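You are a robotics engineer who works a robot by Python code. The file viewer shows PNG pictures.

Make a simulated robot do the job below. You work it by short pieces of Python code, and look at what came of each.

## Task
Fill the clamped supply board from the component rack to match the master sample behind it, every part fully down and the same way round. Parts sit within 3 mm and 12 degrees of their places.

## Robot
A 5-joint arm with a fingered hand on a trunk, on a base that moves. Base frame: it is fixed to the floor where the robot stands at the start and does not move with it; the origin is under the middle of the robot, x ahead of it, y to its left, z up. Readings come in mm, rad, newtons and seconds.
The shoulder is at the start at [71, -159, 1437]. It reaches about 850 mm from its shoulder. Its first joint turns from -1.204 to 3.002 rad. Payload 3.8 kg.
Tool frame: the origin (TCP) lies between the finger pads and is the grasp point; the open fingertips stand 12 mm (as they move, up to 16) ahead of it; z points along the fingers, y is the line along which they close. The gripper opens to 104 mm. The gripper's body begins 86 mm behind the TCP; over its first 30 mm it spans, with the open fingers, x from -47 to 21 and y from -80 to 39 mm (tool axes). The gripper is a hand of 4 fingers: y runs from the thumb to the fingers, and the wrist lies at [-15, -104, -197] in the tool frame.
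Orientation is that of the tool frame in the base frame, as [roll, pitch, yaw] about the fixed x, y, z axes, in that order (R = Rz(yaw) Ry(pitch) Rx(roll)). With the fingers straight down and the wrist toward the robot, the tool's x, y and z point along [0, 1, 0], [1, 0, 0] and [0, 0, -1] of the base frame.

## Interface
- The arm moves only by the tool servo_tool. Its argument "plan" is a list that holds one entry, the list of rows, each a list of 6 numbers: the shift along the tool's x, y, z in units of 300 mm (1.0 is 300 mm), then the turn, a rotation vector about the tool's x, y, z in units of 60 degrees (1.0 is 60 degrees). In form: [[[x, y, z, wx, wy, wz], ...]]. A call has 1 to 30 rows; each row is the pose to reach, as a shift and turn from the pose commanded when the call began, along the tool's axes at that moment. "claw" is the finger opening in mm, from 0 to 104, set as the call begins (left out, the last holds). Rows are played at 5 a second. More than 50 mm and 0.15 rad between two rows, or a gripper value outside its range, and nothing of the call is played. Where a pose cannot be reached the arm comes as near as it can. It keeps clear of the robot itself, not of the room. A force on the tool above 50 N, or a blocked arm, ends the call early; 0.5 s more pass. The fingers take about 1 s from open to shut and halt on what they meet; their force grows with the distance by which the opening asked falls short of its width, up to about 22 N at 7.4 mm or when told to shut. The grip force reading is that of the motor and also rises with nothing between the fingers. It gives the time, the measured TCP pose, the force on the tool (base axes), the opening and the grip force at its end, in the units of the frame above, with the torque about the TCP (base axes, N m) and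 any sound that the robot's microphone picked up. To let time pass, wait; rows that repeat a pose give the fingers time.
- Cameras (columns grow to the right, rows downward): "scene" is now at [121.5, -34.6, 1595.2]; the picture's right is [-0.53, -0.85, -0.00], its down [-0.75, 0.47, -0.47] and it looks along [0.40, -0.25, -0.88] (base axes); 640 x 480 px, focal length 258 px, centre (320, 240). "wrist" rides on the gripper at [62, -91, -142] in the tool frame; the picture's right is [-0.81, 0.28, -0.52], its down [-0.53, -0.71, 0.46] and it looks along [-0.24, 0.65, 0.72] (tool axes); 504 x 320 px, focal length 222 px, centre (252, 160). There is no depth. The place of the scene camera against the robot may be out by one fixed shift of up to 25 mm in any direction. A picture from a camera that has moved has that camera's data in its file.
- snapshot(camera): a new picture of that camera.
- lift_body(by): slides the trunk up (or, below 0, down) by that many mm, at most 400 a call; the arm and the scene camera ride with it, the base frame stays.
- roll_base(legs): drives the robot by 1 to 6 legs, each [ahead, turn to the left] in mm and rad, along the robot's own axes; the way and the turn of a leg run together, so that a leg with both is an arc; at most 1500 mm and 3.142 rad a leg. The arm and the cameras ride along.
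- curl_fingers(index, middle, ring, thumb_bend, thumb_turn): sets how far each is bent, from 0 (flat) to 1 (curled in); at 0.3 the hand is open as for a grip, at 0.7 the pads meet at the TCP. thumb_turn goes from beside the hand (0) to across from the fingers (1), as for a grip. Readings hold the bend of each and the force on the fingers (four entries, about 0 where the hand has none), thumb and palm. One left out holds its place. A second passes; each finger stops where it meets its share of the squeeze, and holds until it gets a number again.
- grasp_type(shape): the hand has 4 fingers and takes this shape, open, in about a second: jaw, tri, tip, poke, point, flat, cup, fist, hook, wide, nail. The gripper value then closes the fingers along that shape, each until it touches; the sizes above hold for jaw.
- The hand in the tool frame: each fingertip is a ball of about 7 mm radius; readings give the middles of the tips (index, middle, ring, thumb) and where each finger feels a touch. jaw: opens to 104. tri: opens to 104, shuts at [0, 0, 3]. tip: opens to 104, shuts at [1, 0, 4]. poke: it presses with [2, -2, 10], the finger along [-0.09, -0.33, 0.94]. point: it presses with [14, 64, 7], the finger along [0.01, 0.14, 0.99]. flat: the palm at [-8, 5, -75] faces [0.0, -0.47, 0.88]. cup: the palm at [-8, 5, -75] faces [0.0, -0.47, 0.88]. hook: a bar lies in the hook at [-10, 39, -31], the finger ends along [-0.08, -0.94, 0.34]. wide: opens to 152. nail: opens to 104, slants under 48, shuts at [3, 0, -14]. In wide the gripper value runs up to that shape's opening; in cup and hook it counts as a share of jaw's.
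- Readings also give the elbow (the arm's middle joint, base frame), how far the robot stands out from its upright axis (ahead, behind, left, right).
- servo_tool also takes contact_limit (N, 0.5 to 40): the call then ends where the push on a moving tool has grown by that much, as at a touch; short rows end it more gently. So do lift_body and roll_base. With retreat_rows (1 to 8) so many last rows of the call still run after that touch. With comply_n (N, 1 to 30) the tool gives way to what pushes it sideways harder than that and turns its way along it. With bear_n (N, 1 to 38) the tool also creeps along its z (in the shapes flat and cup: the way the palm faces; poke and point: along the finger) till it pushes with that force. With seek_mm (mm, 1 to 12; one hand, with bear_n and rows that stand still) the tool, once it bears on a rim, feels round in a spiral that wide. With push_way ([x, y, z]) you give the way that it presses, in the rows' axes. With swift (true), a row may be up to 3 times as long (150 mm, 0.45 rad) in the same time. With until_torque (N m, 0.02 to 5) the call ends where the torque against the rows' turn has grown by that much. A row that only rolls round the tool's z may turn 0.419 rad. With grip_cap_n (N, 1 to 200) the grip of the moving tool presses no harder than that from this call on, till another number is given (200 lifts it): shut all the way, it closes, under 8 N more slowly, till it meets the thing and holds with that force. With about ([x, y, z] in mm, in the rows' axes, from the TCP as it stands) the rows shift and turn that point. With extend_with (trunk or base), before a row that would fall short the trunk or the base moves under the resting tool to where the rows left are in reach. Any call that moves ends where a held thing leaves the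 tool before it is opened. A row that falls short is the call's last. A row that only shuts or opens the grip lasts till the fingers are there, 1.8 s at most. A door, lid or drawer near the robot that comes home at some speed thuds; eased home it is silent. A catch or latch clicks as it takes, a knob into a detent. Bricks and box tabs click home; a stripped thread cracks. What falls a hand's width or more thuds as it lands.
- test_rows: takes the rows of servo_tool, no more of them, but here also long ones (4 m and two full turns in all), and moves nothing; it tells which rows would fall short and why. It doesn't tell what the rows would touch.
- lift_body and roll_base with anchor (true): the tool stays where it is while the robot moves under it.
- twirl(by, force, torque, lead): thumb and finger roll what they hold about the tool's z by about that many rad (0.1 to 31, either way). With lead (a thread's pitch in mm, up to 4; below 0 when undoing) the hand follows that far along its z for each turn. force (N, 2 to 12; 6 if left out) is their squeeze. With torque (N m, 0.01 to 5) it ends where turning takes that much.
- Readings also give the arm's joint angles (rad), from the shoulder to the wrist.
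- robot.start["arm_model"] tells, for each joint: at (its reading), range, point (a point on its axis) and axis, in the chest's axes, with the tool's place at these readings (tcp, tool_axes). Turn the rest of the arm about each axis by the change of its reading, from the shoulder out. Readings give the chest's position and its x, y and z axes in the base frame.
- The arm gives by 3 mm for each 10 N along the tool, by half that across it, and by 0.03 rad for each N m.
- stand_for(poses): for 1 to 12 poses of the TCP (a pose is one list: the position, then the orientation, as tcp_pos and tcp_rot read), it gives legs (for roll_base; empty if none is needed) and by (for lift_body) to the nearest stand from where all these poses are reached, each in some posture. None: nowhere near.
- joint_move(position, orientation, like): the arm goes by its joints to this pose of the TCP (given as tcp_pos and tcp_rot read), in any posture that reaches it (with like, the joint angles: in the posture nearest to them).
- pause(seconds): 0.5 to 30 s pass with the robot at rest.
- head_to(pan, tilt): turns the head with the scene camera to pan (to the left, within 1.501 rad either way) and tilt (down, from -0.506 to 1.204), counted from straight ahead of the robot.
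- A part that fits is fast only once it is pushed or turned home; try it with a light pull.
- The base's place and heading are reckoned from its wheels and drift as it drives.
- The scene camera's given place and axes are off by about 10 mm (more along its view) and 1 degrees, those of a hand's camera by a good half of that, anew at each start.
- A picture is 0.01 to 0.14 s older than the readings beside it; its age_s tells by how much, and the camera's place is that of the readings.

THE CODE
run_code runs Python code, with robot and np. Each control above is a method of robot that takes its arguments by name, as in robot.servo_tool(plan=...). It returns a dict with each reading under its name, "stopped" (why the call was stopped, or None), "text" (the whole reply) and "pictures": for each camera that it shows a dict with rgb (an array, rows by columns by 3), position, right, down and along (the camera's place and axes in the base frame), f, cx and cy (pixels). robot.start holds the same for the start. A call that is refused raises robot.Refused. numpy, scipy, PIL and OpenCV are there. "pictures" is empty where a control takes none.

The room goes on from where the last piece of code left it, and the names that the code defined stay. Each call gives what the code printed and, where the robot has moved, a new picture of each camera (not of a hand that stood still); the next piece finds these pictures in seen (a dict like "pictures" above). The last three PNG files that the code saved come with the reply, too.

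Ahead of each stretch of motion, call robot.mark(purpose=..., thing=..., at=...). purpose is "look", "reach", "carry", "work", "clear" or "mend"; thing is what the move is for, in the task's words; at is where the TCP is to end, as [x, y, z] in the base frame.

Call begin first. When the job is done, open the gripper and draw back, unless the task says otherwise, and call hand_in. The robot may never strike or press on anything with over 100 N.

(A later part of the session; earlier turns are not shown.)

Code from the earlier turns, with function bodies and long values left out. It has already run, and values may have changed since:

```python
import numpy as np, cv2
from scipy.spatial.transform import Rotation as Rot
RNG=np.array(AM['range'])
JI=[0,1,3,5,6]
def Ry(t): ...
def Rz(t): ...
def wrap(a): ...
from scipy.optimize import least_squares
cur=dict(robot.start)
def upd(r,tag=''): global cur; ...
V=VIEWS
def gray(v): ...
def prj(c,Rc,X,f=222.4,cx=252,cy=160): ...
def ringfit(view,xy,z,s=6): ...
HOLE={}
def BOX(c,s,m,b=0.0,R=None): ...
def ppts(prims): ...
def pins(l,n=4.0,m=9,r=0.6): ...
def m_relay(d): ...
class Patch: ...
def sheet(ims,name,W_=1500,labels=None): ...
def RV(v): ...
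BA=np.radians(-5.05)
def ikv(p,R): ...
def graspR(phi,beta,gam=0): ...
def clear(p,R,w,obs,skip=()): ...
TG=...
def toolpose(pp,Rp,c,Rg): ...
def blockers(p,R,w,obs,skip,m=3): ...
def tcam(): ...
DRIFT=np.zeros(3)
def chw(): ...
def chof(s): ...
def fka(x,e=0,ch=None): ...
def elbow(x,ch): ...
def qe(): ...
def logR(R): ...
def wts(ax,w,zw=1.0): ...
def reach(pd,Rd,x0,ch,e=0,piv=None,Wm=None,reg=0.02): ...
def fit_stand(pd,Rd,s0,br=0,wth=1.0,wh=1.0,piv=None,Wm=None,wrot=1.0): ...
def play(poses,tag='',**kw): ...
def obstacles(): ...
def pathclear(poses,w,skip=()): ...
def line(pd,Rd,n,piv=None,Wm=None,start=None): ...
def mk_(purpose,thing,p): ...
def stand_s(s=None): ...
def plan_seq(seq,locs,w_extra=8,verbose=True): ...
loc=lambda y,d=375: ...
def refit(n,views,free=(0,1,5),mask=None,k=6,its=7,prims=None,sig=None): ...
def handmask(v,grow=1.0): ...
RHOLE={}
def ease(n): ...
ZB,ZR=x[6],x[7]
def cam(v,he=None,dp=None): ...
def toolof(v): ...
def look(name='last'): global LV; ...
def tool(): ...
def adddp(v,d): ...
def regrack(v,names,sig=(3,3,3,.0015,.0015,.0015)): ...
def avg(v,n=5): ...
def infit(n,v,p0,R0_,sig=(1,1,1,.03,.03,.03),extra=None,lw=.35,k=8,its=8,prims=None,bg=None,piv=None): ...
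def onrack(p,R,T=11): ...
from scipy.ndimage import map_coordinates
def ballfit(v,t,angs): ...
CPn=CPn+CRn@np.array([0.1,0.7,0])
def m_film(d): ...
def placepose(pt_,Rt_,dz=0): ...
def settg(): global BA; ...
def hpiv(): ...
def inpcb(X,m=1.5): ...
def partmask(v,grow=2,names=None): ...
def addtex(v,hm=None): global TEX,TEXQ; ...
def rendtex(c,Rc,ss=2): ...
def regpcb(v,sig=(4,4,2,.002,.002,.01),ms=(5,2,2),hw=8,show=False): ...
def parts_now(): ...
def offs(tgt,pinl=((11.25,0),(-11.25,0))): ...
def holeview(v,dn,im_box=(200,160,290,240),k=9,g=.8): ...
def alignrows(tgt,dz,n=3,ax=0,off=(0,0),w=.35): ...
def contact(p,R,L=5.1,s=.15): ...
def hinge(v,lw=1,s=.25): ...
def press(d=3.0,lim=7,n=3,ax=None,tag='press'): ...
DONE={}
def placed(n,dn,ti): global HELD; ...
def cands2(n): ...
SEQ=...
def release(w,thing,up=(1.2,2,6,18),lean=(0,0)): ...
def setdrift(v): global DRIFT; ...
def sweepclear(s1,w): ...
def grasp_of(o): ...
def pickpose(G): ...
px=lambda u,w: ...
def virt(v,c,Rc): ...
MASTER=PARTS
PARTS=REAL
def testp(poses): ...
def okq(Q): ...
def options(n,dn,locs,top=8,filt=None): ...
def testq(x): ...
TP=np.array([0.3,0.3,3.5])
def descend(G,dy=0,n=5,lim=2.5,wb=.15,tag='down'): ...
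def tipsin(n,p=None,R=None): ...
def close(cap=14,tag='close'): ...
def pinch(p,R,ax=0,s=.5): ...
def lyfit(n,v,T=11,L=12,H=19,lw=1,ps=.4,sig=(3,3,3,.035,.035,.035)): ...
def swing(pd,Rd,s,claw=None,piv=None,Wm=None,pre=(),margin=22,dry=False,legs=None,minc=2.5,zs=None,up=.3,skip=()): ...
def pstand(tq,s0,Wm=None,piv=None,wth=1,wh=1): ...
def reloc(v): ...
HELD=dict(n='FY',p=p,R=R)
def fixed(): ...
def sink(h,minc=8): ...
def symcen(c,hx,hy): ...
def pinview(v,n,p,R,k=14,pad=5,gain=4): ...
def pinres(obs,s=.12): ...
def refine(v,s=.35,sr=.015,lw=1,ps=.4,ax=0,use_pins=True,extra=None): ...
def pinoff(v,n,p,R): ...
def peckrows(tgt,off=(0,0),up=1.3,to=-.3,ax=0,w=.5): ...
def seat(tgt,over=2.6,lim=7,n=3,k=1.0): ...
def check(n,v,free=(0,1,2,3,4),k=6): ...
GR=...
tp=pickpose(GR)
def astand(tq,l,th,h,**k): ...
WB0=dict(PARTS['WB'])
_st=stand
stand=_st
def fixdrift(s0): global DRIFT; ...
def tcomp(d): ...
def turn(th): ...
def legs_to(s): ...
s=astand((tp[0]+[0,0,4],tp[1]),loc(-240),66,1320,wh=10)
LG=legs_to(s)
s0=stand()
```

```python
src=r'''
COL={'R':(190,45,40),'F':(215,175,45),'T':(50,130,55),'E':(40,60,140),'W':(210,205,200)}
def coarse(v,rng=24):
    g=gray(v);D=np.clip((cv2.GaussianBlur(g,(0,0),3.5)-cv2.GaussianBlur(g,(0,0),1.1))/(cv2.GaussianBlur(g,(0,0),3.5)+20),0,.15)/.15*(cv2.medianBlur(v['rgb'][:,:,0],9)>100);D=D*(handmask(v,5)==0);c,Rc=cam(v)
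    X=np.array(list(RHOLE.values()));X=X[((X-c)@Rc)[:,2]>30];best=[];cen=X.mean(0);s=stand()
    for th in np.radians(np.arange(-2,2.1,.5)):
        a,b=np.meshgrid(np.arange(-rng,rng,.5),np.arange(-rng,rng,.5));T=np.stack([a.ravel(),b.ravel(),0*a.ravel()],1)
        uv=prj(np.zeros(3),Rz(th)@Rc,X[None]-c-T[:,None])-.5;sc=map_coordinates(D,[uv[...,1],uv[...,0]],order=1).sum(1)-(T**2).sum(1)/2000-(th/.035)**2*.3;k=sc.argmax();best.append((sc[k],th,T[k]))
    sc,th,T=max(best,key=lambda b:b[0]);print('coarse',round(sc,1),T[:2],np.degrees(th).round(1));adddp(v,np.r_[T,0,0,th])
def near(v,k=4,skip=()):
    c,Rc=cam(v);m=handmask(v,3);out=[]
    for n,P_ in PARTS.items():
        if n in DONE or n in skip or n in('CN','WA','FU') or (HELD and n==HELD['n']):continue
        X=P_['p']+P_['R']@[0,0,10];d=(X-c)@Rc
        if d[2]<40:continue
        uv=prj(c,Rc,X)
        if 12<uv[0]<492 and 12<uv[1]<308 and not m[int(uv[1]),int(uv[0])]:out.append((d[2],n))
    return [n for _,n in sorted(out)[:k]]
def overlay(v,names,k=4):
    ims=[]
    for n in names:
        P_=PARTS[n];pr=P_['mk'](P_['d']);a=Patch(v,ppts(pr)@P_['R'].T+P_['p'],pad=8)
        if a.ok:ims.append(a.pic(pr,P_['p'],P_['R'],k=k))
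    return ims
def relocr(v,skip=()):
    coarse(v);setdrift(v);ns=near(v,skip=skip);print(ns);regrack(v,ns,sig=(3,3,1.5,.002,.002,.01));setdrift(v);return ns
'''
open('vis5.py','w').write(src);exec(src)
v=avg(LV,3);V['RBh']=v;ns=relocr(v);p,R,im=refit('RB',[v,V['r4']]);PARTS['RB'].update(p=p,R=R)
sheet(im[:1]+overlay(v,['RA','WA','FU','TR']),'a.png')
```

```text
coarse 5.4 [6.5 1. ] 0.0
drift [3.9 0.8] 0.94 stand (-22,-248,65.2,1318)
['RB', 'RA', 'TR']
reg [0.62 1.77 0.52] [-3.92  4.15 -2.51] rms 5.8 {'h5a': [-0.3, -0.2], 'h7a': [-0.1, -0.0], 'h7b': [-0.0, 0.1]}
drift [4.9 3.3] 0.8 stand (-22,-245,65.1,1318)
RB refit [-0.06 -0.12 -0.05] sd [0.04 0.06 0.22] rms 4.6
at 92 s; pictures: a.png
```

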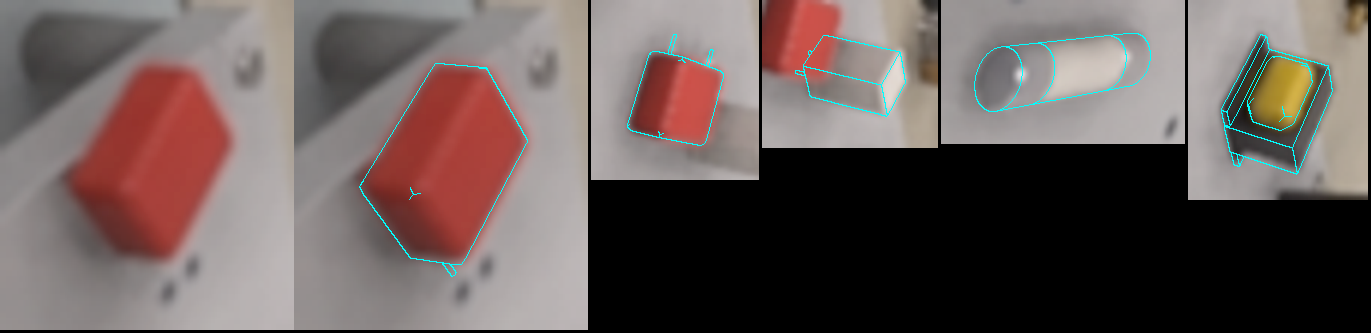

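```python
def approach(G,dz=12,claw=None,n=None,wb=.15,tag='near',**kw):
    tp=pickpose(G);pt,Rt=tool();L=np.linalg.norm(tp[0]+[0,0,dz]-pt);ps=line(tp[0]+[0,0,dz],tp[1],ease(n or max(3,int(L/28)+3)),Wm=wts(tp[1][:,1],wb))
    cl=pathclear(ps,claw or cur['gripper_width']);print('left over',np.degrees(tp[1].T@logR(ps[-1][1]@tp[1].T)).round(1),cl);assert list(cl.values())[0][0]>1
    return play(ps,tag,**({} if claw is None else dict(claw=claw)),**kw)
approach(GR,13);v=avg(LV,2);ns=near(v);regrack(v,ns,sig=(2,2,1.5,.002,.002,.003))
GR['c']=np.array([0,3.8,12.5]);descend(GR,n=3);v=avg(LV,3);V['RBd']=v;regrack(v,near(v),sig=(2,2,1.5,.002,.002,.003));tipsin('RB');sheet(overlay(v,['RB'],7),'a.png')
```

```text
left over [ 0.  -0.8  0. ] {'RB': (9.1, 3), 'rack': (14.7, 3), 'RA': (47.2, 3)}
[near] t 93.7 rows 4 stop None tcp [412.7 -20.9 850.7] err [-0.7  0.8 -0.1] [ 0.1 -0.3 -0.2] F [-0.2, 0.3, -0.4] w 36.6 g 0.0 h 1318.5 {"joints allow a turn about the tool's z of": [0.0, 0.0]}
reg [ 0.17 -0.88  0.65] [-3.44  4.01  5.28] rms 5.4 {'h7a': [-0.2, -0.1], 'h7b': [-0.0, -0.0]}
turn left over (tool axes) [ 0.  -0.9  0. ] {'rack': (1.9, 2), 'RB': (4.4, 1), 'table': (38.0, 2)}
[down] t 94.7 rows 3 stop None tcp [416.1 -21.7 839.3] err [ 2.6 -0.1  1.2] [ 0.2 -0.3 -0.3] F [1.2, -1.1, 0.2] w 36.6 g 0.1 h 1318.5 {"joints allow a turn about the tool's z of": [0.0, 0.0]}
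reg [-0.76 -0.87 -0.34] [-2.59  2.69  5.94] rms 5.5 {'h7a': [-0.2, -0.2], 'h7b': [0.0, 0.0]}
tips in part [[-25.9, 4.6, 11.2], [25.8, 4.2, 11.9]] above rack [np.float64(10.1), np.float64(9.8)] [0.0, 0.1, 0.0, 0.0, 0.0, 0.1]
at 95 s; pictures: scene, wrist, a.png
```

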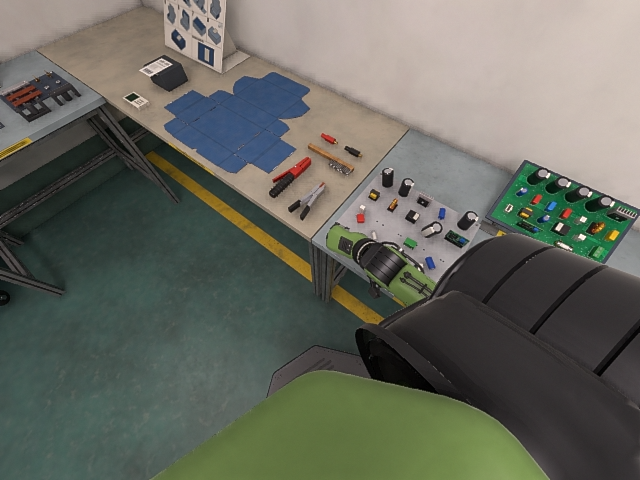

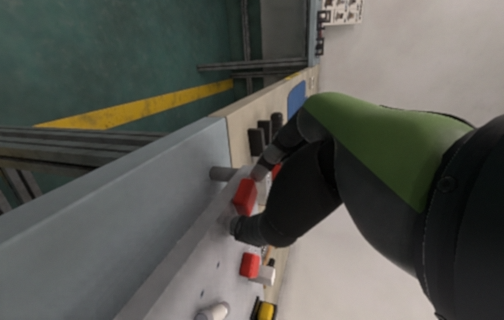

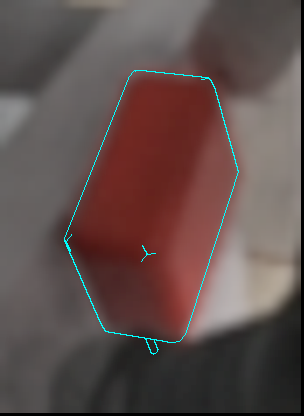

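```python
P_=PARTS['RB'];pt,Rt=tool()
ps=line(pt+P_['R']@[0,-1.4,.8],Rt,[1,1],Wm=wts(Rt[:,1],.15));r=play(ps,'close',claw=0,grip_cap_n=14);print(cur['finger forces'],cur['fingertips'])
v=avg(LV,4);V['RBg']=v;regrack(v,near(v,skip=('RB',)),sig=(1.5,1.5,1,.002,.002,.003));p,R,im=lyfit('RB',v,ps=.3,sig=(1.5,3,1.5,.025,.025,.025));sheet([im],'a.png')
```

```text
[close] t 95.5 rows 2 stop None tcp [414.6 -23.6 838.5] err [ 1.  -1.2  1.6] [ 0.1 -0.1 -0.3] F [-0.2, 0.4, 0.1] w 18.2 g 12.3 h 1318.5 {'touch': [[0.2, 12.0, 5.4], None, None, [0.0, -14.7, 4.0]], "joints allow a turn about the tool's z of": [0.0, 0.0]}
[1.8, 0.1, 0.1, 0.0, 1.8, 0.0] [[1.0, 17.7, 4.9], [-8.3, -4.0, -47.8], [-25.1, -6.2, -55.1], [-0.1, -21.0, 4.1]]
reg [ 0.41  0.56 -0.67] [-3.21  3.68  6.03] rms 5.9 {'h7a': [-0.2, 0.0], 'h7b': [0.1, -0.1]}
RB infit [-1.34 -1.89  1.51  1.08  2.31  0.6 ] sd [0.16 0.21 0.28 0.8  0.75 0.65] rms 6.1
rack, pinch [-0.61 -0.46  0.19  0.19]
tips in part [[-19.4, 1.4, 14.1], [19.3, 2.5, 13.1]] above rack [np.float64(6.7), np.float64(8.1)] [1.8, 0.1, 0.1, 0.0, 1.8, 0.0]
at 95 s; pictures: scene, wrist, a.png
```

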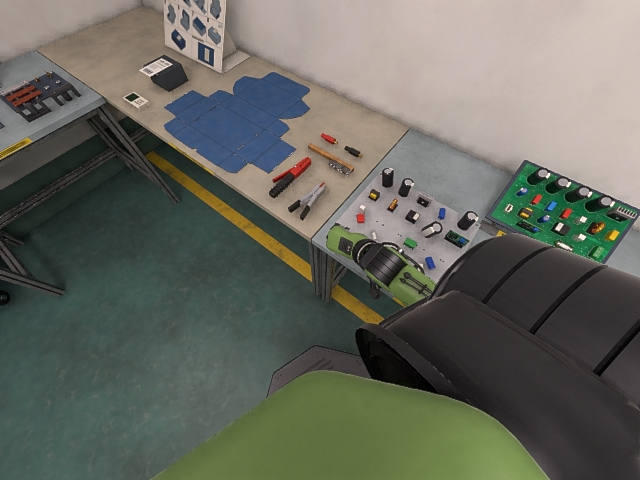

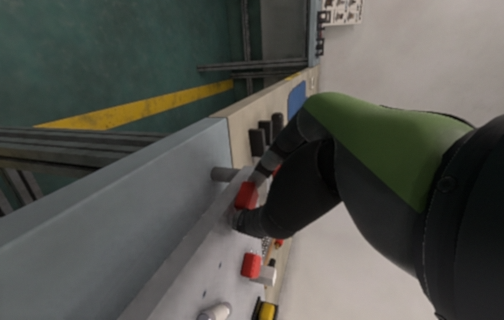

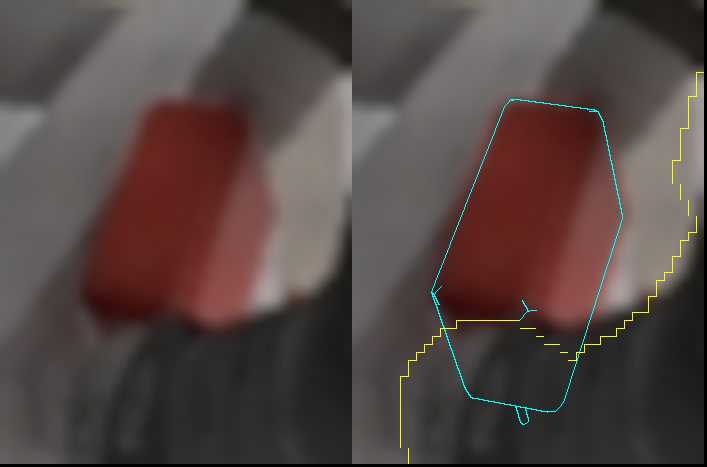

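```python
HELD=dict(n='RB',p=p,R=R);tgt=TG['R2'][1]
s=pstand(placepose(*tgt,3),(34,1340),wth=10);print(clear(*placepose(*tgt),32,obstacles()))
def prelift(h=16,first=True):
    pt,Rt=tool();return line(pt+[0,0,h],Rt,3,Wm=wts(Rt[:,1],.3))
mk_('carry','red film capacitor',placepose(*tgt)[0])
pt,Rt=tool();r=play(line(pt+[0,0,14],Rt,[0,.15,.5,1],Wm=wts(Rt[:,1],.3)),'lift off');print(cur['finger forces'],cur['fingertips'])
v=avg(LV,4);V['RBl']=v;im=refine(v,s=.7,sr=.02,ps=.3,use_pins=False);sheet([im],'a.png')
s=pstand(placepose(*tgt,3),(34,1340),wth=10)
swing(*placepose(*tgt,17),s,piv=hpiv(),dry=True)
```

```text
stand (-22,-246,34.0,1363) [-0.64  0.9   0.89  0.7   1.84] [0. 0. 0.]
(5.9, 'pcb', 12)
[lift off] t 96.7 rows 4 stop None tcp [414.7 -21.7 852.5] err [0.7 0.8 1.5] [ 0.3 -0.3 -0.3] F [0.0, -0.7, -0.1] w 18.9 g 13.7 h 1318.6 {'touch': [[-0.5, 12.2, 4.5], None, None, [0.4, -14.6, 3.2]], "joints allow a turn about the tool's z of": [0.0, 0.0]}
[13.8, 0.1, 0.0, 0.0, 13.7, 0.1] [[0.3, 16.7, 4.3], [-8.2, -2.2, -58.2], [-25.4, -4.9, -65.0], [0.0, -19.0, 3.2]]
pins [] RB infit [ 0.63  0.61  0.   -0.17 -2.31 -0.34] sd [0.16 0.2  0.3  0.78 0.91 0.53] rms 5.8
stand (-21,-244,34.0,1357) [-0.63  0.9   0.86  0.76  1.87] [0. 0. 0.]
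swing raise 90 q [-0.75  1.12  0.84  1.12  2.11] sweep {'CD': (28.8, 3), 'KD': (34.7, 5), 'CC': (38.8, 0)} path z None {'CC': (18.7, 23), 'CD': (28.8, 33), 'KD': (34.1, 31)} rows 23
at 97 s; pictures: scene, wrist, a.png
```

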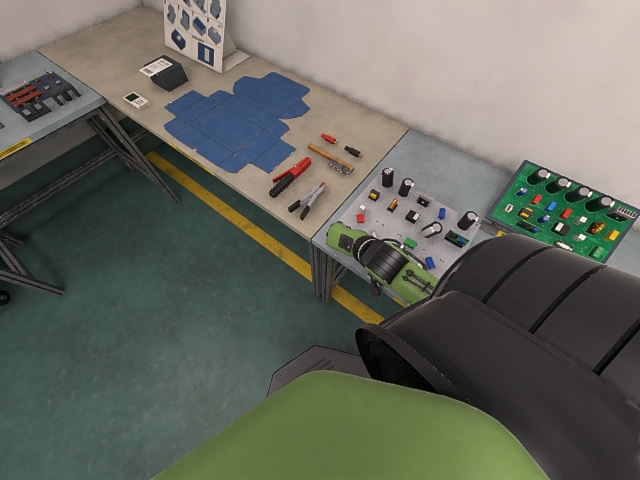

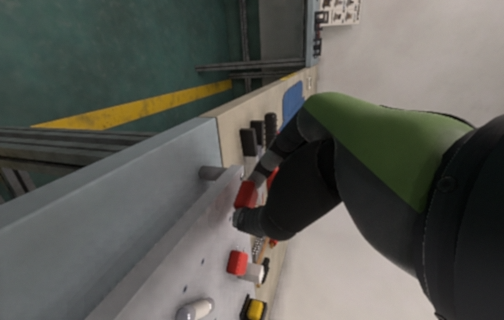

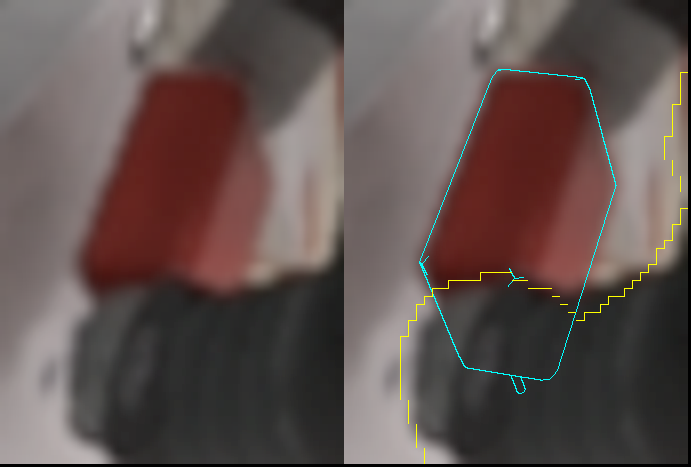

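```python
swing(*placepose(*tgt,17),s,piv=hpiv(),zs=935);v=avg(LV,3);reloc(v);addtex(v)
s=pstand(placepose(*tgt,3),(np.degrees(stand()[2]),1357),wth=300)
im=refine(v,s=.4,sr=.015,ps=.3,use_pins=False);sheet([im],'a.png');offs(tgt)
```

```text
swing raise 90 q [-0.75  1.12  0.84  1.12  2.11] sweep {'CD': (28.8, 3), 'KD': (34.7, 5), 'CC': (38.8, 0)} path z 935 {'CD': (28.8, 33), 'CC': (34.3, 23), 'KD': (34.5, 33)} rows 24
lift 38.0 None stand (-21,-245,65.1,1357) tcp [415.1 -22.  889.2]
Traceback (most recent call last):
  File "code81", line 2, in <module>
    swing(*placepose(*tgt,17),s,piv=hpiv(),zs=935);v=avg(LV,3);reloc(v);addtex(v)
    ~~~~~^^^^^^^^^^^^^^^^^^^^^^^^^^^^^^^^^^^^^^^^^
AssertionError: (6, "row 6, 7, 8, 9, 10, 11, 12, 13, 14, 15, 16, 17, 18, 19, 20, 21, 22, 23, 24 (row 6: the arm can't take that pose from this posture; short by 4.0 mm and 0.122 rad; another posture of the arm reaches the last pose; with extend_with the robot looks for a place from which the rows are in reach)")
at 98 s; pictures: scene, wrist
```

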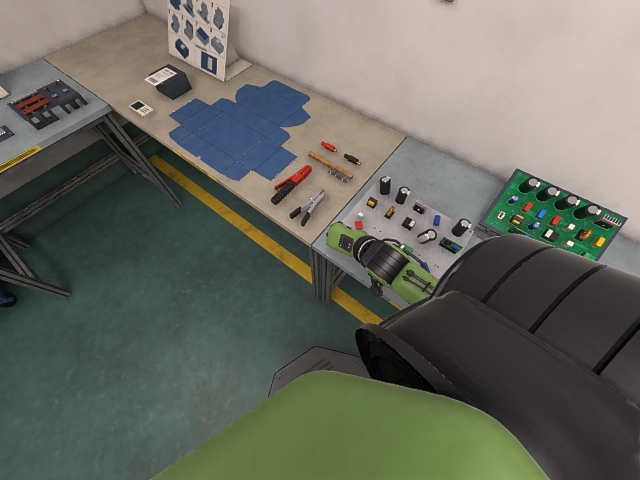

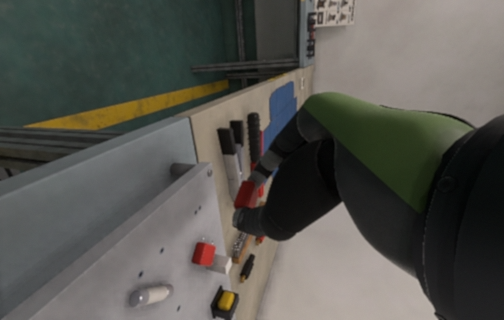

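```python
src=r'''
ARCHQ=[]
def arch(xg,zs=None,n=40,up=0.0,down=0.0,x0=None,ch=None,e=None,wxy=.02):
    """joint-wise path to xg; its height follows an arch up to zs, its plan view is held straight only loosely"""
    if x0 is None:x0,e=qe();ch=chw()
    (a,A),(b,B)=fka(x0,e,ch),fka(xg,e,ch);a=a+A@TP;b=b+B@TP;flat=zs is None;zs=max(a[2],b[2]) if zs is None else max(zs,a[2],b[2])
    L=np.linalg.norm((b-a)[:2])+np.abs(xg-x0).max()*60;h1,h2=max(zs-a[2],0),max(zs-b[2],0);tot=L+h1+h2+1e-6;out=[];sm=lambda u:(lambda v:v*v*(3-2*v))(np.clip(u,0,1));ARCHQ.clear()
    s0=up*h1/tot;s1=1-down*h2/tot;f1=min(1.6*h1/tot,.5);f2=min(1.6*h2/tot,.5);lo=RNG[JI,0]+[.03,.26,.15,.03,.03];hi=RNG[JI,1]-.03;hi[1]=max(1.3,x0[1]+.02,xg[1]+.02);lo=np.minimum(lo,np.minimum(x0,xg)-.01)
    for s in np.linspace(0,1,n):
        u=np.clip((s-s0)/(s1-s0),0,1);u=.5*u+.5*sm(u)
        z=zs-h1*(1-min(s/max(f1,1e-6),1))**2-h2*(1-min((1-s)/max(f2,1e-6),1))**2
        xl=x0+(xg-x0)*u;t=(a+(b-a)*u)[:2];w=wxy+.3*(np.exp(-u/.04)+np.exp(-(1-u)/.04))
        def f(x):p,R=fka(x,e,ch);p=p+R@TP;return np.r_[(p[:2]-t)*w,(p[2]-z)*.5,(x-xl)*[10,14,10,8,10]]
        x=least_squares(f,np.clip(xl,lo+1e-4,hi-1e-4),bounds=(lo,hi),xtol=1e-6).x;ARCHQ.append(x);out.append(fka(x,e,ch))
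    out[0]=fka(x0,e,ch);out[-1]=fka(xg,e,ch);return out
'''
open('exe6.py','w').write(src);exec(src)
swing(*placepose(*tgt,17),s,piv=hpiv(),zs=935,dry=True);print(np.array(ARCHQ)[::5].round(2))
swing(*placepose(*tgt,17),s,piv=hpiv(),zs=935);v=avg(LV,3);reloc(v);addtex(v)
s=pstand(placepose(*tgt,3),(np.degrees(stand()[2]),1357),wth=300)
im=refine(v,s=.4,sr=.015,ps=.3,use_pins=False);sheet([im],'a.png');offs(tgt)
```

```text
swing raise 90 q [-0.75  1.12  0.83  1.13  2.12] sweep {'CD': (29.1, 3), 'KD': (35.0, 4), 'CC': (39.9, 0)} path z 935 {'CD': (29.1, 37), 'CC': (33.1, 31), 'KD': (34.9, 37)} rows 24
[[-0.53  0.48  2.08 -0.58 -0.55]
 [-0.57  0.64  2.19 -0.55 -0.42]
 [-0.5   0.65  2.   -0.19 -0.06]
 [-0.49  0.76  1.82  0.12  0.34]
 [-0.49  0.89  1.6   0.45  0.79]
 [-0.53  1.01  1.35  0.76  1.24]
 [-0.61  1.1   1.1   1.    1.64]
 [-0.74  1.15  0.88  1.18  1.95]]
swing raise 90 q [-0.75  1.12  0.83  1.13  2.12] sweep {'CD': (29.1, 3), 'KD': (35.0, 4), 'CC': (39.9, 0)} path z 935 {'CD': (29.1, 37), 'CC': (33.1, 31), 'KD': (34.9, 37)} rows 24
[swing] t 103.1 rows 24 stop None tcp [ 580.5 -273.5  922.6] err [ 0.8 -1.   1.2] [ 0.2 -0.1 -0.3] F [0.0, -0.4, -1.2] w 18.5 g 14.1 h 1357.2 {'touch': [[-0.2, 13.5, 3.7], None, None, [1.4, -13.5, 3.1]], "joints allow a turn about the tool's z of": [0.0, 0.0]}
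turn -31.1 None stand (-20,-246,33.9,1357) wanted 34.0
regpcb [-3.61 -0.96 -0.58] [ 1.5 -0.5 -2.8] n 261 res 0.06
drift [5.  3.5] 0.06 stand (-23,-245,33.7,1357)
stand (-23,-245,33.7,1354) [-0.63  0.91  0.88  0.75  1.88] [-0. -0. -0.]
pins [] RB infit [ 0.13 -0.08 -0.23 -0.12  0.99  1.04] sd [0.12 0.17 0.24 0.68 0.79 0.49] rms 6.7
leads vs holes (part axes) [[1.71, 6.11, 103.12], [2.37, 1.28, 100.69]] tilt/yaw [-11.   -7.4  11.8]
at 105 s; pictures: scene, wrist, a.png
```

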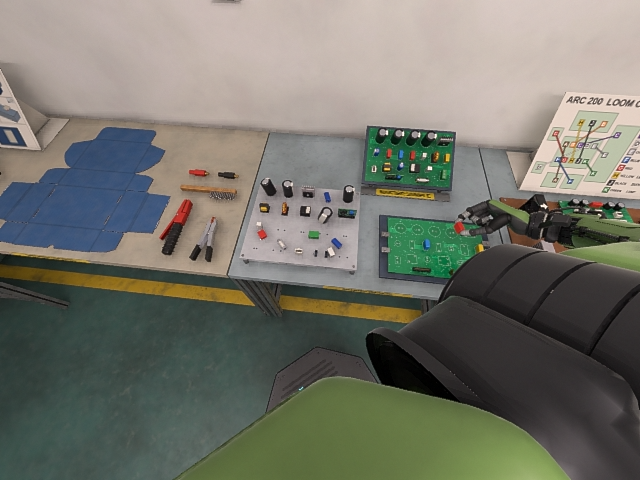

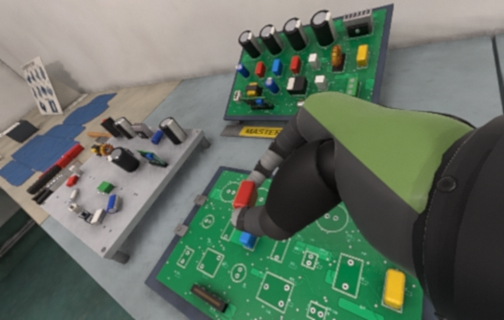

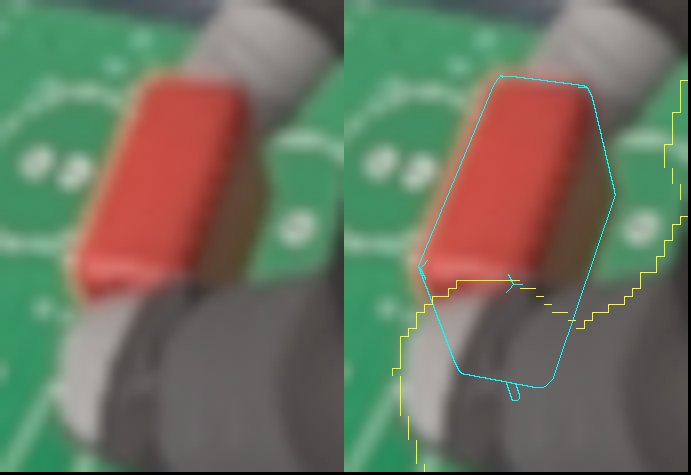

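```python
def lower(tgt,dz,ax=0,w=.5,tag='lower',minc=1.5,**kw):
    pp,Rp=parts_now();L=np.linalg.norm(pp-tgt[0]-[0,0,dz]);ang=Rot.from_matrix(Rp.T@tgt[1]).magnitude();ps=alignrows(tgt,dz,max(3,int(max(L/26,ang/.1))+3),ax=ax,w=w);cl=pathclear(ps,cur['gripper_width']);print(cl);assert list(cl.values())[0][0]>minc
    t=testp(ps);assert t is None,t
    return play(ps,tag,**kw)
lower(tgt,9.5);v=avg(LV,4);V['RBp']=v;regpcb(v);offs(tgt);im=refine(v,s=.3,sr=.012,ps=.3,use_pins=False);offs(tgt)
sheet([im,holeview(v,'R2',(205,165,285,235),8)],'a.png')
```

```text
residual turn [-1.2 -0.3  0.2]
{'pcb': (4.4, 5), 'table': (14.4, 5), 'FB': (29.1, 5)}
[lower] t 106.9 rows 6 stop None tcp [ 472.5 -574.2  825.1] err [-2.7  0.1 -0.1] [-0.2  0.  -0.1] F [-0.2, 0.4, -0.4] w 18.2 g 14.4 h 1357.2 {'touch': [[0.2, 12.4, 3.7], None, None, [0.8, -14.1, 3.1]], "joints allow a turn about the tool's z of": [0.0, 0.0]}
regpcb [ 1.81  0.05 -0.43] [ 0.  -0.2 -0.1] n 514 res 0.07
leads vs holes (part axes) [[0.83, 0.06, 3.97], [0.83, -0.01, 3.85]] tilt/yaw [-1.  -0.3  0.2]
pins [] RB infit [ 0.51 -0.12  0.23 -0.36  6.36  0.52] sd [0.12 0.16 0.21 0.57 0.96 0.41] rms 5.7
leads vs holes (part axes) [[0.97, -2.59, 4.69], [0.97, -2.48, 4.5]] tilt/yaw [-7.4 -0.5 -0.3]
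at 107 s; pictures: scene, wrist, a.png
```

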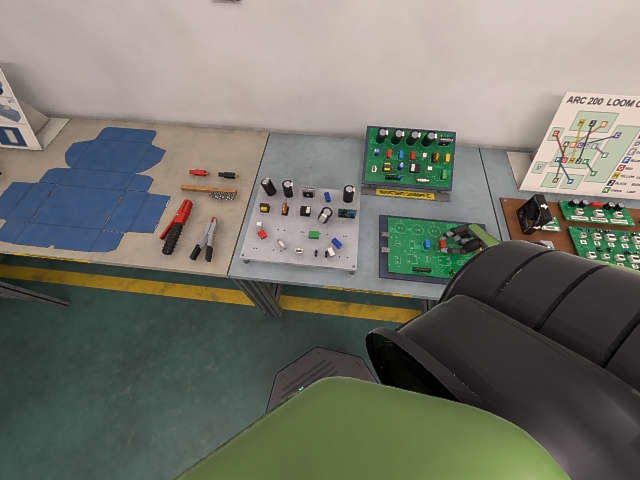

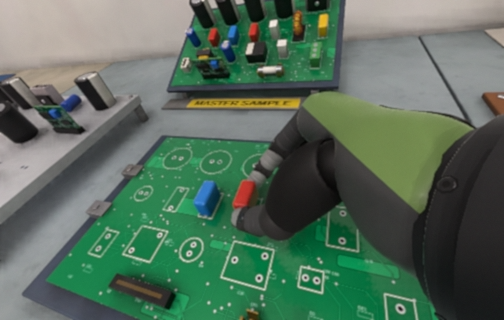

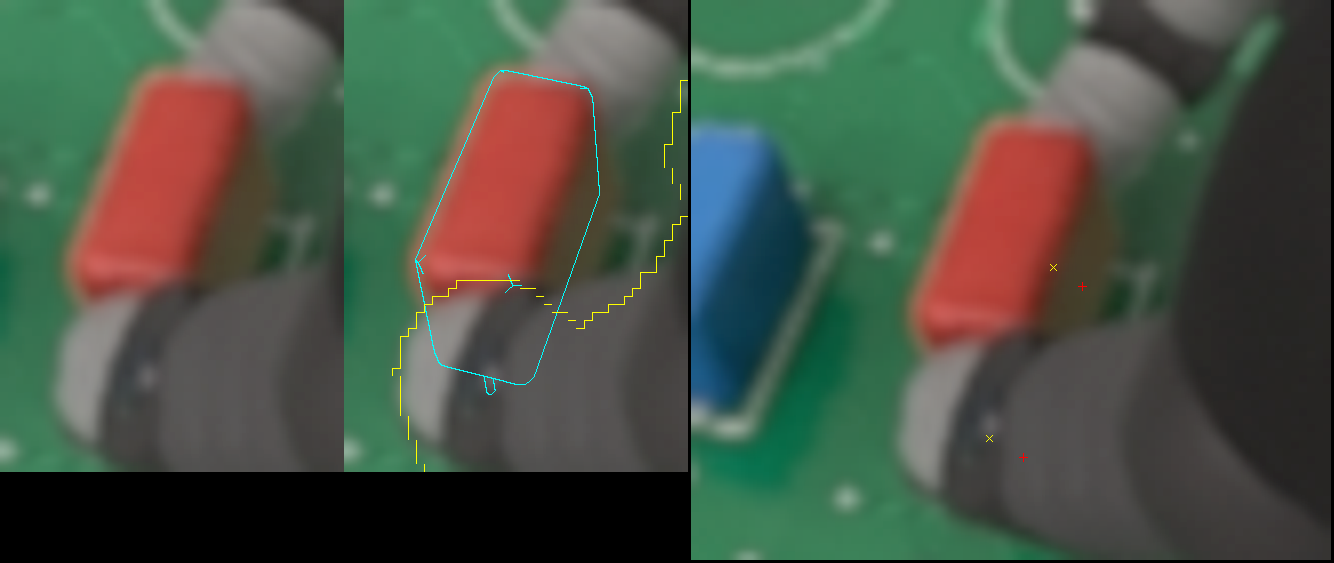

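```python
Q=RV(np.radians([-.36,6.36,.52]));HELD.update(p=TP+Q.T@(HELD['p']-np.array([.51,-.12,.23])-TP),R=Q.T@HELD['R'])
HH=[];_refine=refine;_hinge=hinge
def refine(*a,**k):HH.append(dict(HELD));return _refine(*a,**k)
def hinge(*a,**k):HH.append(dict(HELD));return _hinge(*a,**k)
def undo():HELD.update(HH.pop())
offs(tgt)
r=play(peckrows(tgt,up=1.6),'peck',contact_limit=3);v=avg(LV,4);regpcb(v);offs(tgt);print(cur['finger forces'])
def heldpic(v,k=8):
    P_=PARTS[HELD['n']];pr=P_['mk'](P_['d']);return Patch(v,ppts(pr)@HELD['R'].T+HELD['p'],cm=tcam(),pad=9).pic(pr,HELD['p'],HELD['R'],k=k,both=True)
sheet([heldpic(v)],'a.png')
```

```text
leads vs holes (part axes) [[0.83, 0.06, 3.98], [0.83, -0.01, 3.85]] tilt/yaw [-1.  -0.3  0.2]
residual turn [ 1.2  0.4 -0.2]
[peck] t 108.2 rows 5 stop None tcp [ 473.6 -573.9  815.8] err [-1.4 -0.5  0. ] [-0.  -0.2  0.2] F [-0.8, -0.9, -1.2] w 18.2 g 14.3 h 1357.1 {'touch': [[1.2, 13.4, 3.2], None, None, [1.1, -13.6, 2.5]], "joints allow a turn about the tool's z of": [0.0, 0.0]}
regpcb [1.49 0.33 0.68] [-0.1  0.7  0.4] n 548 res 0.07
leads vs holes (part axes) [[-0.04, 0.16, -4.78], [-0.04, 0.18, -4.58]] tilt/yaw [ 1.3  0.5 -0.1]
[13.6, 0.1, 0.1, 0.0, 13.6, 0.1]
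at 108 s; pictures: scene, wrist, a.png
```

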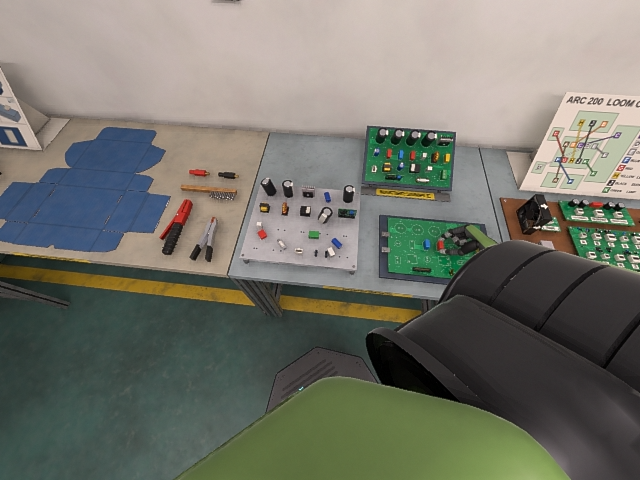

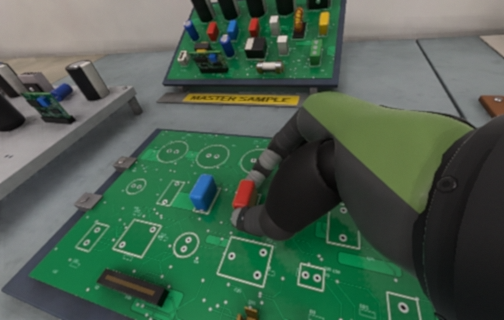

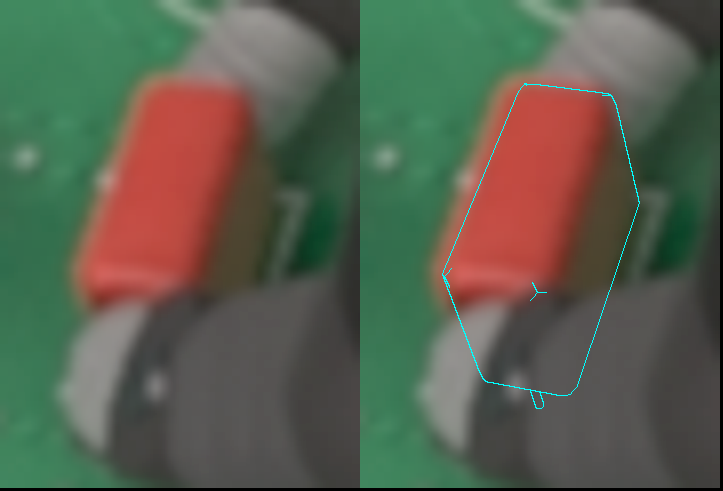

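```python
mk_('work','red film capacitor',tool()[0]);r=press(4,7);v=LV;regpcb(v);offs(tgt)
```

```text
[press] t 109.0 rows 3 stop None tcp [ 473.5 -573.8  814.6] err [-1.4 -0.6  2.1] [ 0.2 -0.   0.1] F [0.2, -1.0, 5.2] w 18.5 g 13.9 h 1357.2 {'touch': [[3.0, 13.1, 4.3], None, None, [1.9, -14.1, 2.1]], "joints allow a turn about the tool's z of": [0.0, 0.0]}
regpcb [ 1.67 -0.62  0.13] [ 2.7 -0.3 -0. ] n 557 res 0.07
leads vs holes (part axes) [[-0.43, 0.74, -6.39], [-0.42, 0.82, -6.12]] tilt/yaw [ 1.8  0.7 -0.2]
at 109 s; pictures: scene, wrist
```

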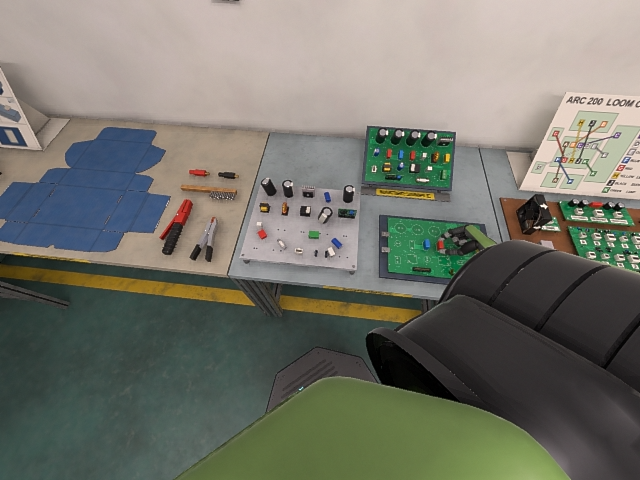

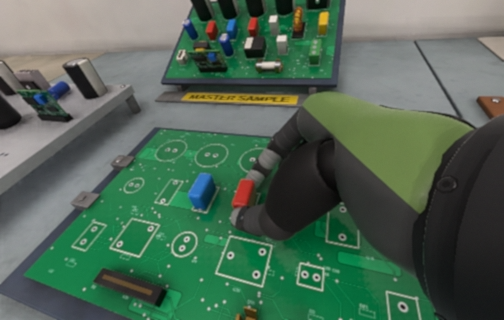

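```python
placed('RB','R2',1);r=release(37,'red film capacitor',up=(2.2,3,10,28));v=avg(LV,3);regpcb(v);addtex(v);ims=check('RB',v)+check('FB',v);sheet(ims,'a.png')
options('RL','RL',[stand()[:2]],filt=lambda phi,b,w:w>30)
print([(ringfit('last',h,ZB)-h).round(2) for h in HOLE['RL']]);print([(Rz(-BA)@(np.r_[h,ZB]-TG['RL'][0][0])).round(2) for h in HOLE['RL']],(Rz(-BA)@(MASTER['RL']['p']-TG['RL'][0][0])).round(2))
```

```text
[release] t 110.3 rows 4 stop None tcp [ 475.3 -573.9  841.2] err [ 0.   0.5 -1.2] [-0.2  0.5 -0.3] F [0.0, -1.2, 0.0] w 37.5 g 0.0 h 1357.1 {"joints allow a turn about the tool's z of": [0.0, 0.0]}
regpcb [ 1.55  0.85 -0.8 ] [ 1.3 -0.3  1.2] n 447 res 0.08
RB refit [-0.07  0.17  0.57  0.8  -3.16] sd [0.36 0.34 0.56 1.22 1.76] rms 4.9
FB refit [-0.27 -0.27  0.85  2.1  -2.21] sd [0.21 0.22 0.31 0.57 0.66] rms 6.7
RL 90 -24 ti 0 [ -23. -245.] pick [(70, 70)] place []
RL 90 -12 ti 0 [ -23. -245.] pick [(65, 70)] place []
RL 90 0 ti 0 [ -23. -245.] pick [(59, 65)] place []
RL 90 12 ti 0 [ -23. -245.] pick [(57, 57)] place [(55, 59)]
RL 90 24 ti 0 [ -23. -245.] pick [] place [(27, 27), (35, 37), (42, 52), (57, 59)]
RL 270 -24 ti 0 [ -23. -245.] pick [(80, 80), (87, 87)] place [(17, 37)]
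RL 270 -12 ti 0 [ -23. -245.] pick [(80, 80), (85, 85), (90, 90), (97, 102)] place [(17, 40)]
RL 270 0 ti 0 [ -23. -245.] pick [(75, 75), (82, 85), (90, 95), (100, 102)] place [(20, 29)]
RL 270 12 ti 0 [ -23. -245.] pick [(75, 90)] place [(20, 27)]
RL 270 24 ti 0 [ -23. -245.] pick [(62, 62), (67, 77)] place [(22, 27)]
[array([0.04, 0.06]), array([0.1 , 0.03]), array([ 0.06, -0.02])]
[array([-0.18, 11.35,  0.  ]), array([  7.8 , -10.67,   0.  ]), array([ -8.19, -10.64,   0.  ])] [-0.53  1.    0.07]
at 110 s; pictures: scene, wrist, a.png
```

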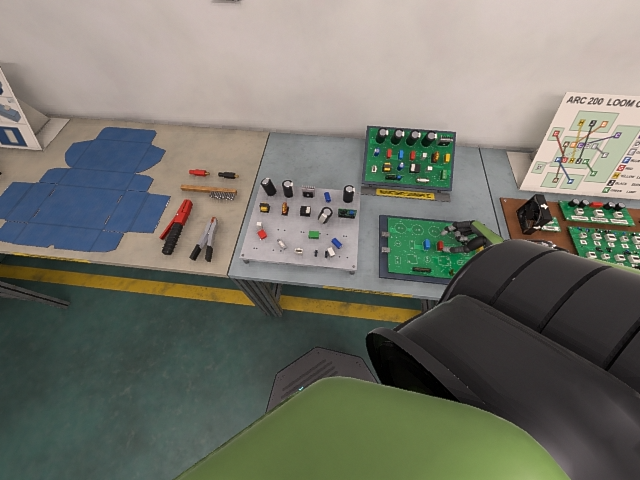

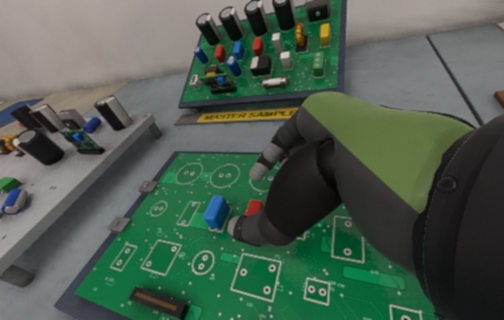

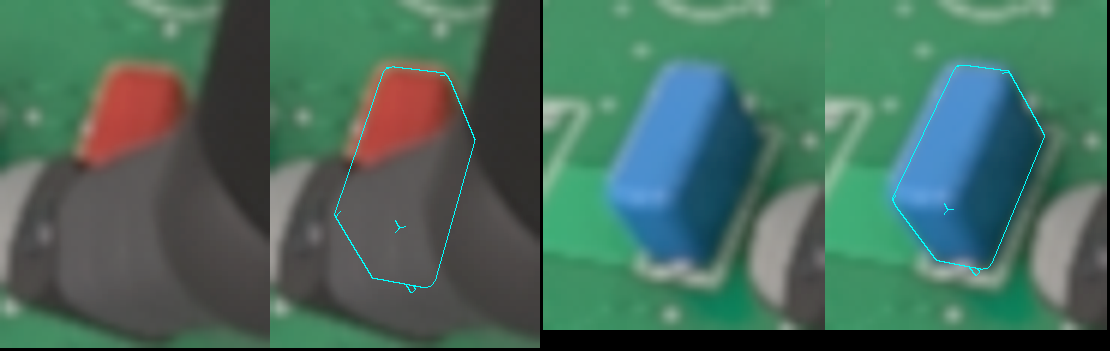

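```python
TG['RL']=[(TG['RL'][0][0]+Rz(BA)@[-.19,.35,0],TG['RL'][0][1])]
_mr=m_relay
def m_relay(d):return _mr(d)+pins([(0,11),(8,-11),(-8,-11)])
PARTS['RL']['mk']=m_relay
def mkG(n,dn,ti,phi,b,w,z,xy=(0,0)):return dict(n=n,dn=dn,ti=ti,Rg=graspR(phi,b),c=np.r_[xy,z].astype(float),w=w,b=b)
def evalG(G,th1,h1,th2,h2,wth=1):
    tp=pickpose(G);tq=toolpose(*TG[G['dn']][G['ti']],G['c'],G['Rg']);l=stand()[:2];o=obstacles()
    print('b',G['b'],blockers(*tp,G['w']+10,o,(G['n'],),6),blockers(*tq,G['w']+8,o,(G['n'],),6))
    return astand((tp[0]+[0,0,3],tp[1]),l,th1,h1,wth=wth),astand((tq[0]+[0,0,3],tq[1]),l,th2,h2,wth=wth)
for b in(12,15,18):evalG(mkG('RL','RL',0,90,b,31,14),57,1370,55,1400)
for b in(12,20):evalG(mkG('RL','RL',0,270,b,31,14),70,1370,27,1350)
```

```text
b 12 {} {}
stand (-23,-245,56.2,1377) [ 0.59  0.45  0.67 -1.89  2.2 ] [-0.  0.  0.] elbow [ 386. -201. 1139.]
stand (-23,-245,55.3,1387) [-1.04  0.88  0.86  0.91  0.33] [-0. -0. -0.] elbow [ 272. -575. 1252.]
b 15 {} {}
stand (-23,-245,56.2,1374) [ 0.65  0.45  0.56 -1.87  2.15] [-0.  0.  0.] elbow [ 395. -191. 1148.]
stand (-23,-245,55.1,1398) [-1.    0.84  0.83  0.9   0.27] [-0. -0. -0.] elbow [ 264. -573. 1251.]
b 18 {} {}
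stand (-23,-245,56.7,1372) [ 0.72  0.46  0.42 -1.83  2.11] [-0.  0.  0.] elbow [ 406. -178. 1163.]
stand (-23,-245,54.8,1409) [-0.95  0.81  0.8   0.9   0.2 ] [0. 0. 0.] elbow [ 255. -570. 1249.]
b 12 {'CC': 4} {}
stand (-23,-245,70.9,1360) [-0.9   1.26  1.52  0.04  0.93] [ 0. -0. -0.] elbow [ 444. -400. 1272.]
stand (-23,-245,20.9,1375) [ 0.01  0.54  1.38 -1.81  1.83] [-0.  0.  0.] elbow [ 196. -531. 1085.]
b 20 {'CC': 2} {}
stand (-23,-245,69.9,1371) [-0.81  1.14  1.57 -0.12  0.71] [-0.  0.  0.] elbow [ 421. -421. 1251.]
stand (-23,-245,21.4,1371) [ 0.1   0.54  1.25 -1.88  1.71] [-0.  0.  0.] elbow [ 222. -519. 1084.]
at 110 s; pictures: none, as the robot has not moved
```

```python
GR=mkG('RL','RL',0,90,14,31,14);s,s2=evalG(GR,56,1376,55,1395);tp=pickpose(GR)
print(testq(np.array([-1.02,.86,.84,.9,.3])))
mk_('reach','relay',tp[0]);swing(tp[0]+[0,0,45],tp[1],s,claw=44)
v=avg(LV,3);V['RLh']=v;sheet(overlay(v,['RL','CC','TB','E2']),'a.png')
```

```text
b 14 {} {}
stand (-23,-245,56.1,1375) [ 0.63  0.45  0.6  -1.88  2.17] [ 0. -0. -0.] elbow [ 392. -195. 1145.]
stand (-23,-245,55.0,1394) [-1.01  0.86  0.85  0.9   0.29] [-0. -0. -0.] elbow [ 266. -574. 1252.]
None
swing raise 30 q [ 0.91  0.51  0.23 -1.98  2.06] sweep {'CC': (29.7, 34), 'CD': (38.4, 13), 'KD': (41.8, 26)} path z None {'master': (16.8, 19), 'RB': (53.4, 0), 'FB': (64.5, 0)} rows 29
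lift 18.3 None stand (-24,-244,33.7,1374) tcp [ 475.3 -573.1  858.5]
Traceback (most recent call last):
  File "code88", line 4, in <module>
    mk_('reach','relay',tp[0]);swing(tp[0]+[0,0,45],tp[1],s,claw=44)
                               ~~~~~^^^^^^^^^^^^^^^^^^^^^^^^^^^^^^^^
AssertionError: (27, 'row 27 (row 27: the arm is stretched; short by 14.0 mm and 0.035 rad; another posture of the arm reaches the last pose; with extend_with the robot looks for a place from which the rows are in reach)')
at 111 s; pictures: scene, wrist
```

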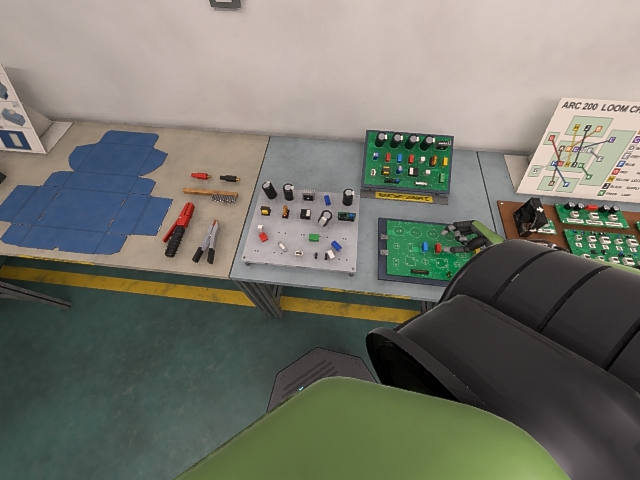

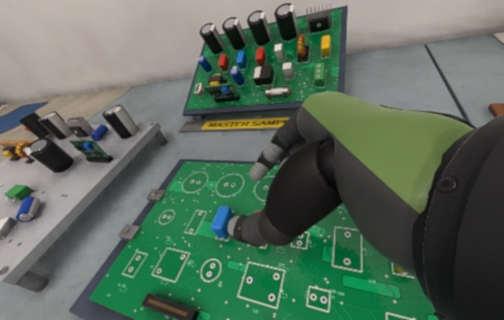

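```python
s_=open('exe5.py').read()
s_=s_.replace("xg=Q[0]\n","xq=reach(pd-[0,0,hov],Rd,Q[0],(cs,Rs),e,piv,Wm)[0];xg=xq\n").replace("xg,pg,Rg_=reach(pd+[0,0,ra],Rd,xg,(cs,Rs),e,piv,Wm);sw=[]","xg,pg,Rg_=reach(pd+[0,0,ra],Rd,xq,(cs,Rs),e,piv,np.eye(3)*.4,reg=[10,10,10,40,10]);sw=[]").replace("up=.3,skip=()):","up=.3,skip=(),hov=15):").replace("Q,E=ikv(Rs.T@(pd-cs),Rs.T@Rd)","Q,E=ikv(Rs.T@(pd-[0,0,hov]-cs),Rs.T@Rd)").replace("list(c3.values())[0][0]>14","list(c3.values())[0][0]>18")
s_=s_[:s_.index('def turn(th)')]+s_[s_.index('def pstand'):];open('exe5.py','w').write(s_);exec(s_)
src=r'''
def line(pd,Rd,n,piv=None,Wm=None,start=None):
    x0,e=qe();ch=chw();p0,R0_=start or tool();piv=TP if piv is None else piv;out=[];a=p0+R0_@piv;b=pd+Rd@piv
    if start:x0=reach(p0,R0_,x0,ch,e,piv)[0]
    Q,E=ikv(ch[1].T@(pd-ch[0]),ch[1].T@Rd);xs=Q[0] if np.isfinite(E[0]) and np.linalg.norm(b-a)>25 else x0
    x1,p1,R1_=reach(pd,Rd,xs,ch,e,piv,Wm)
    for u in (np.arange(1,n+1)/n if np.isscalar(n) else n):
        xl=x0+(x1-x0)*u;R=fka(xl,e,ch)[1];x,p,R=reach(a+(b-a)*u-R@piv,R,xl,ch,e,piv,Wm,reg=2);out.append((p,R))
    global QEND;QEND=x1
    return out
def softline(d,n,piv=None):
    """shift the tool by d, letting its angle give way near joint limits"""
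    x0,e=qe();ch=chw();p0,R0_=tool();out=[]
    for u in (np.arange(1,n+1)/n if np.isscalar(n) else n):out.append(reach(p0+np.array(d)*u,R0_,x0,ch,e,piv,wts(R0_[:,1],.4),reg=[4,4,4,25 if abs(x0[3])>1.75 else 4,4])[1:])
    return out
def release(w,thing,up=(2.2,3,10,28)):
    pt,Rt=tool();mk_('clear',thing,pt+[0,0,up[-1]]);up=np.array(up,float);ps=softline([0,0,up[-1]],up/up[-1]);return play(ps,'release',claw=w)
'''
open('exe7.py','w').write(src);exec(src)
_fx2=fixed
def fixed():
    o=_fx2();o['master']=dict(p=np.array([790,-505,850.]),R=Rz(BA)@Ry(-.55),pr=[BOX((0,0,15),(270,350,130),0)]);return o
swing(tp[0]+[0,0,45],tp[1],s,claw=44,hov=45,dry=True);print(np.array(ARCHQ)[::6].round(2))
swing(tp[0]+[0,0,45],tp[1],s,claw=44,hov=45)
v=avg(LV,3);V['RLh']=v;sheet(overlay(v,['RL','CC','TB','E2']),'a.png')
```

```text
swing raise 30 q [ 0.92  0.51  0.23 -1.98  2.07] sweep {'CC': (29.1, 34), 'CD': (38.2, 13), 'KD': (41.2, 26)} path z 980 {'master': (-2.7, 20), 'RB': (62.3, 0), 'KD': (64.0, 37)} rows 34
[[-0.62  0.92  0.81  0.89  1.92]
 [-0.61  1.05  0.78  1.19  1.98]
 [-0.17  0.99  0.84  0.59  1.99]
 [ 0.15  0.9   0.81 -0.06  2.01]
 [ 0.57  0.79  0.7  -0.9   2.01]
 [ 0.93  0.68  0.48 -1.7   2.02]
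 [ 1.02  0.58  0.18 -1.99  1.93]]
swing raise 30 q [ 0.92  0.51  0.23 -1.98  2.07] sweep {'CC': (29.1, 34), 'CD': (38.2, 13), 'KD': (41.2, 26)} path z 980 {'master': (-2.7, 20), 'RB': (62.3, 0), 'KD': (64.0, 37)} rows 34
Traceback (most recent call last):
  File "code89", line 28, in <module>
    swing(tp[0]+[0,0,45],tp[1],s,claw=44,hov=45)
    ~~~~~^^^^^^^^^^^^^^^^^^^^^^^^^^^^^^^^^^^^^^^
AssertionError
at 111 s; pictures: none, as the robot has not moved
```

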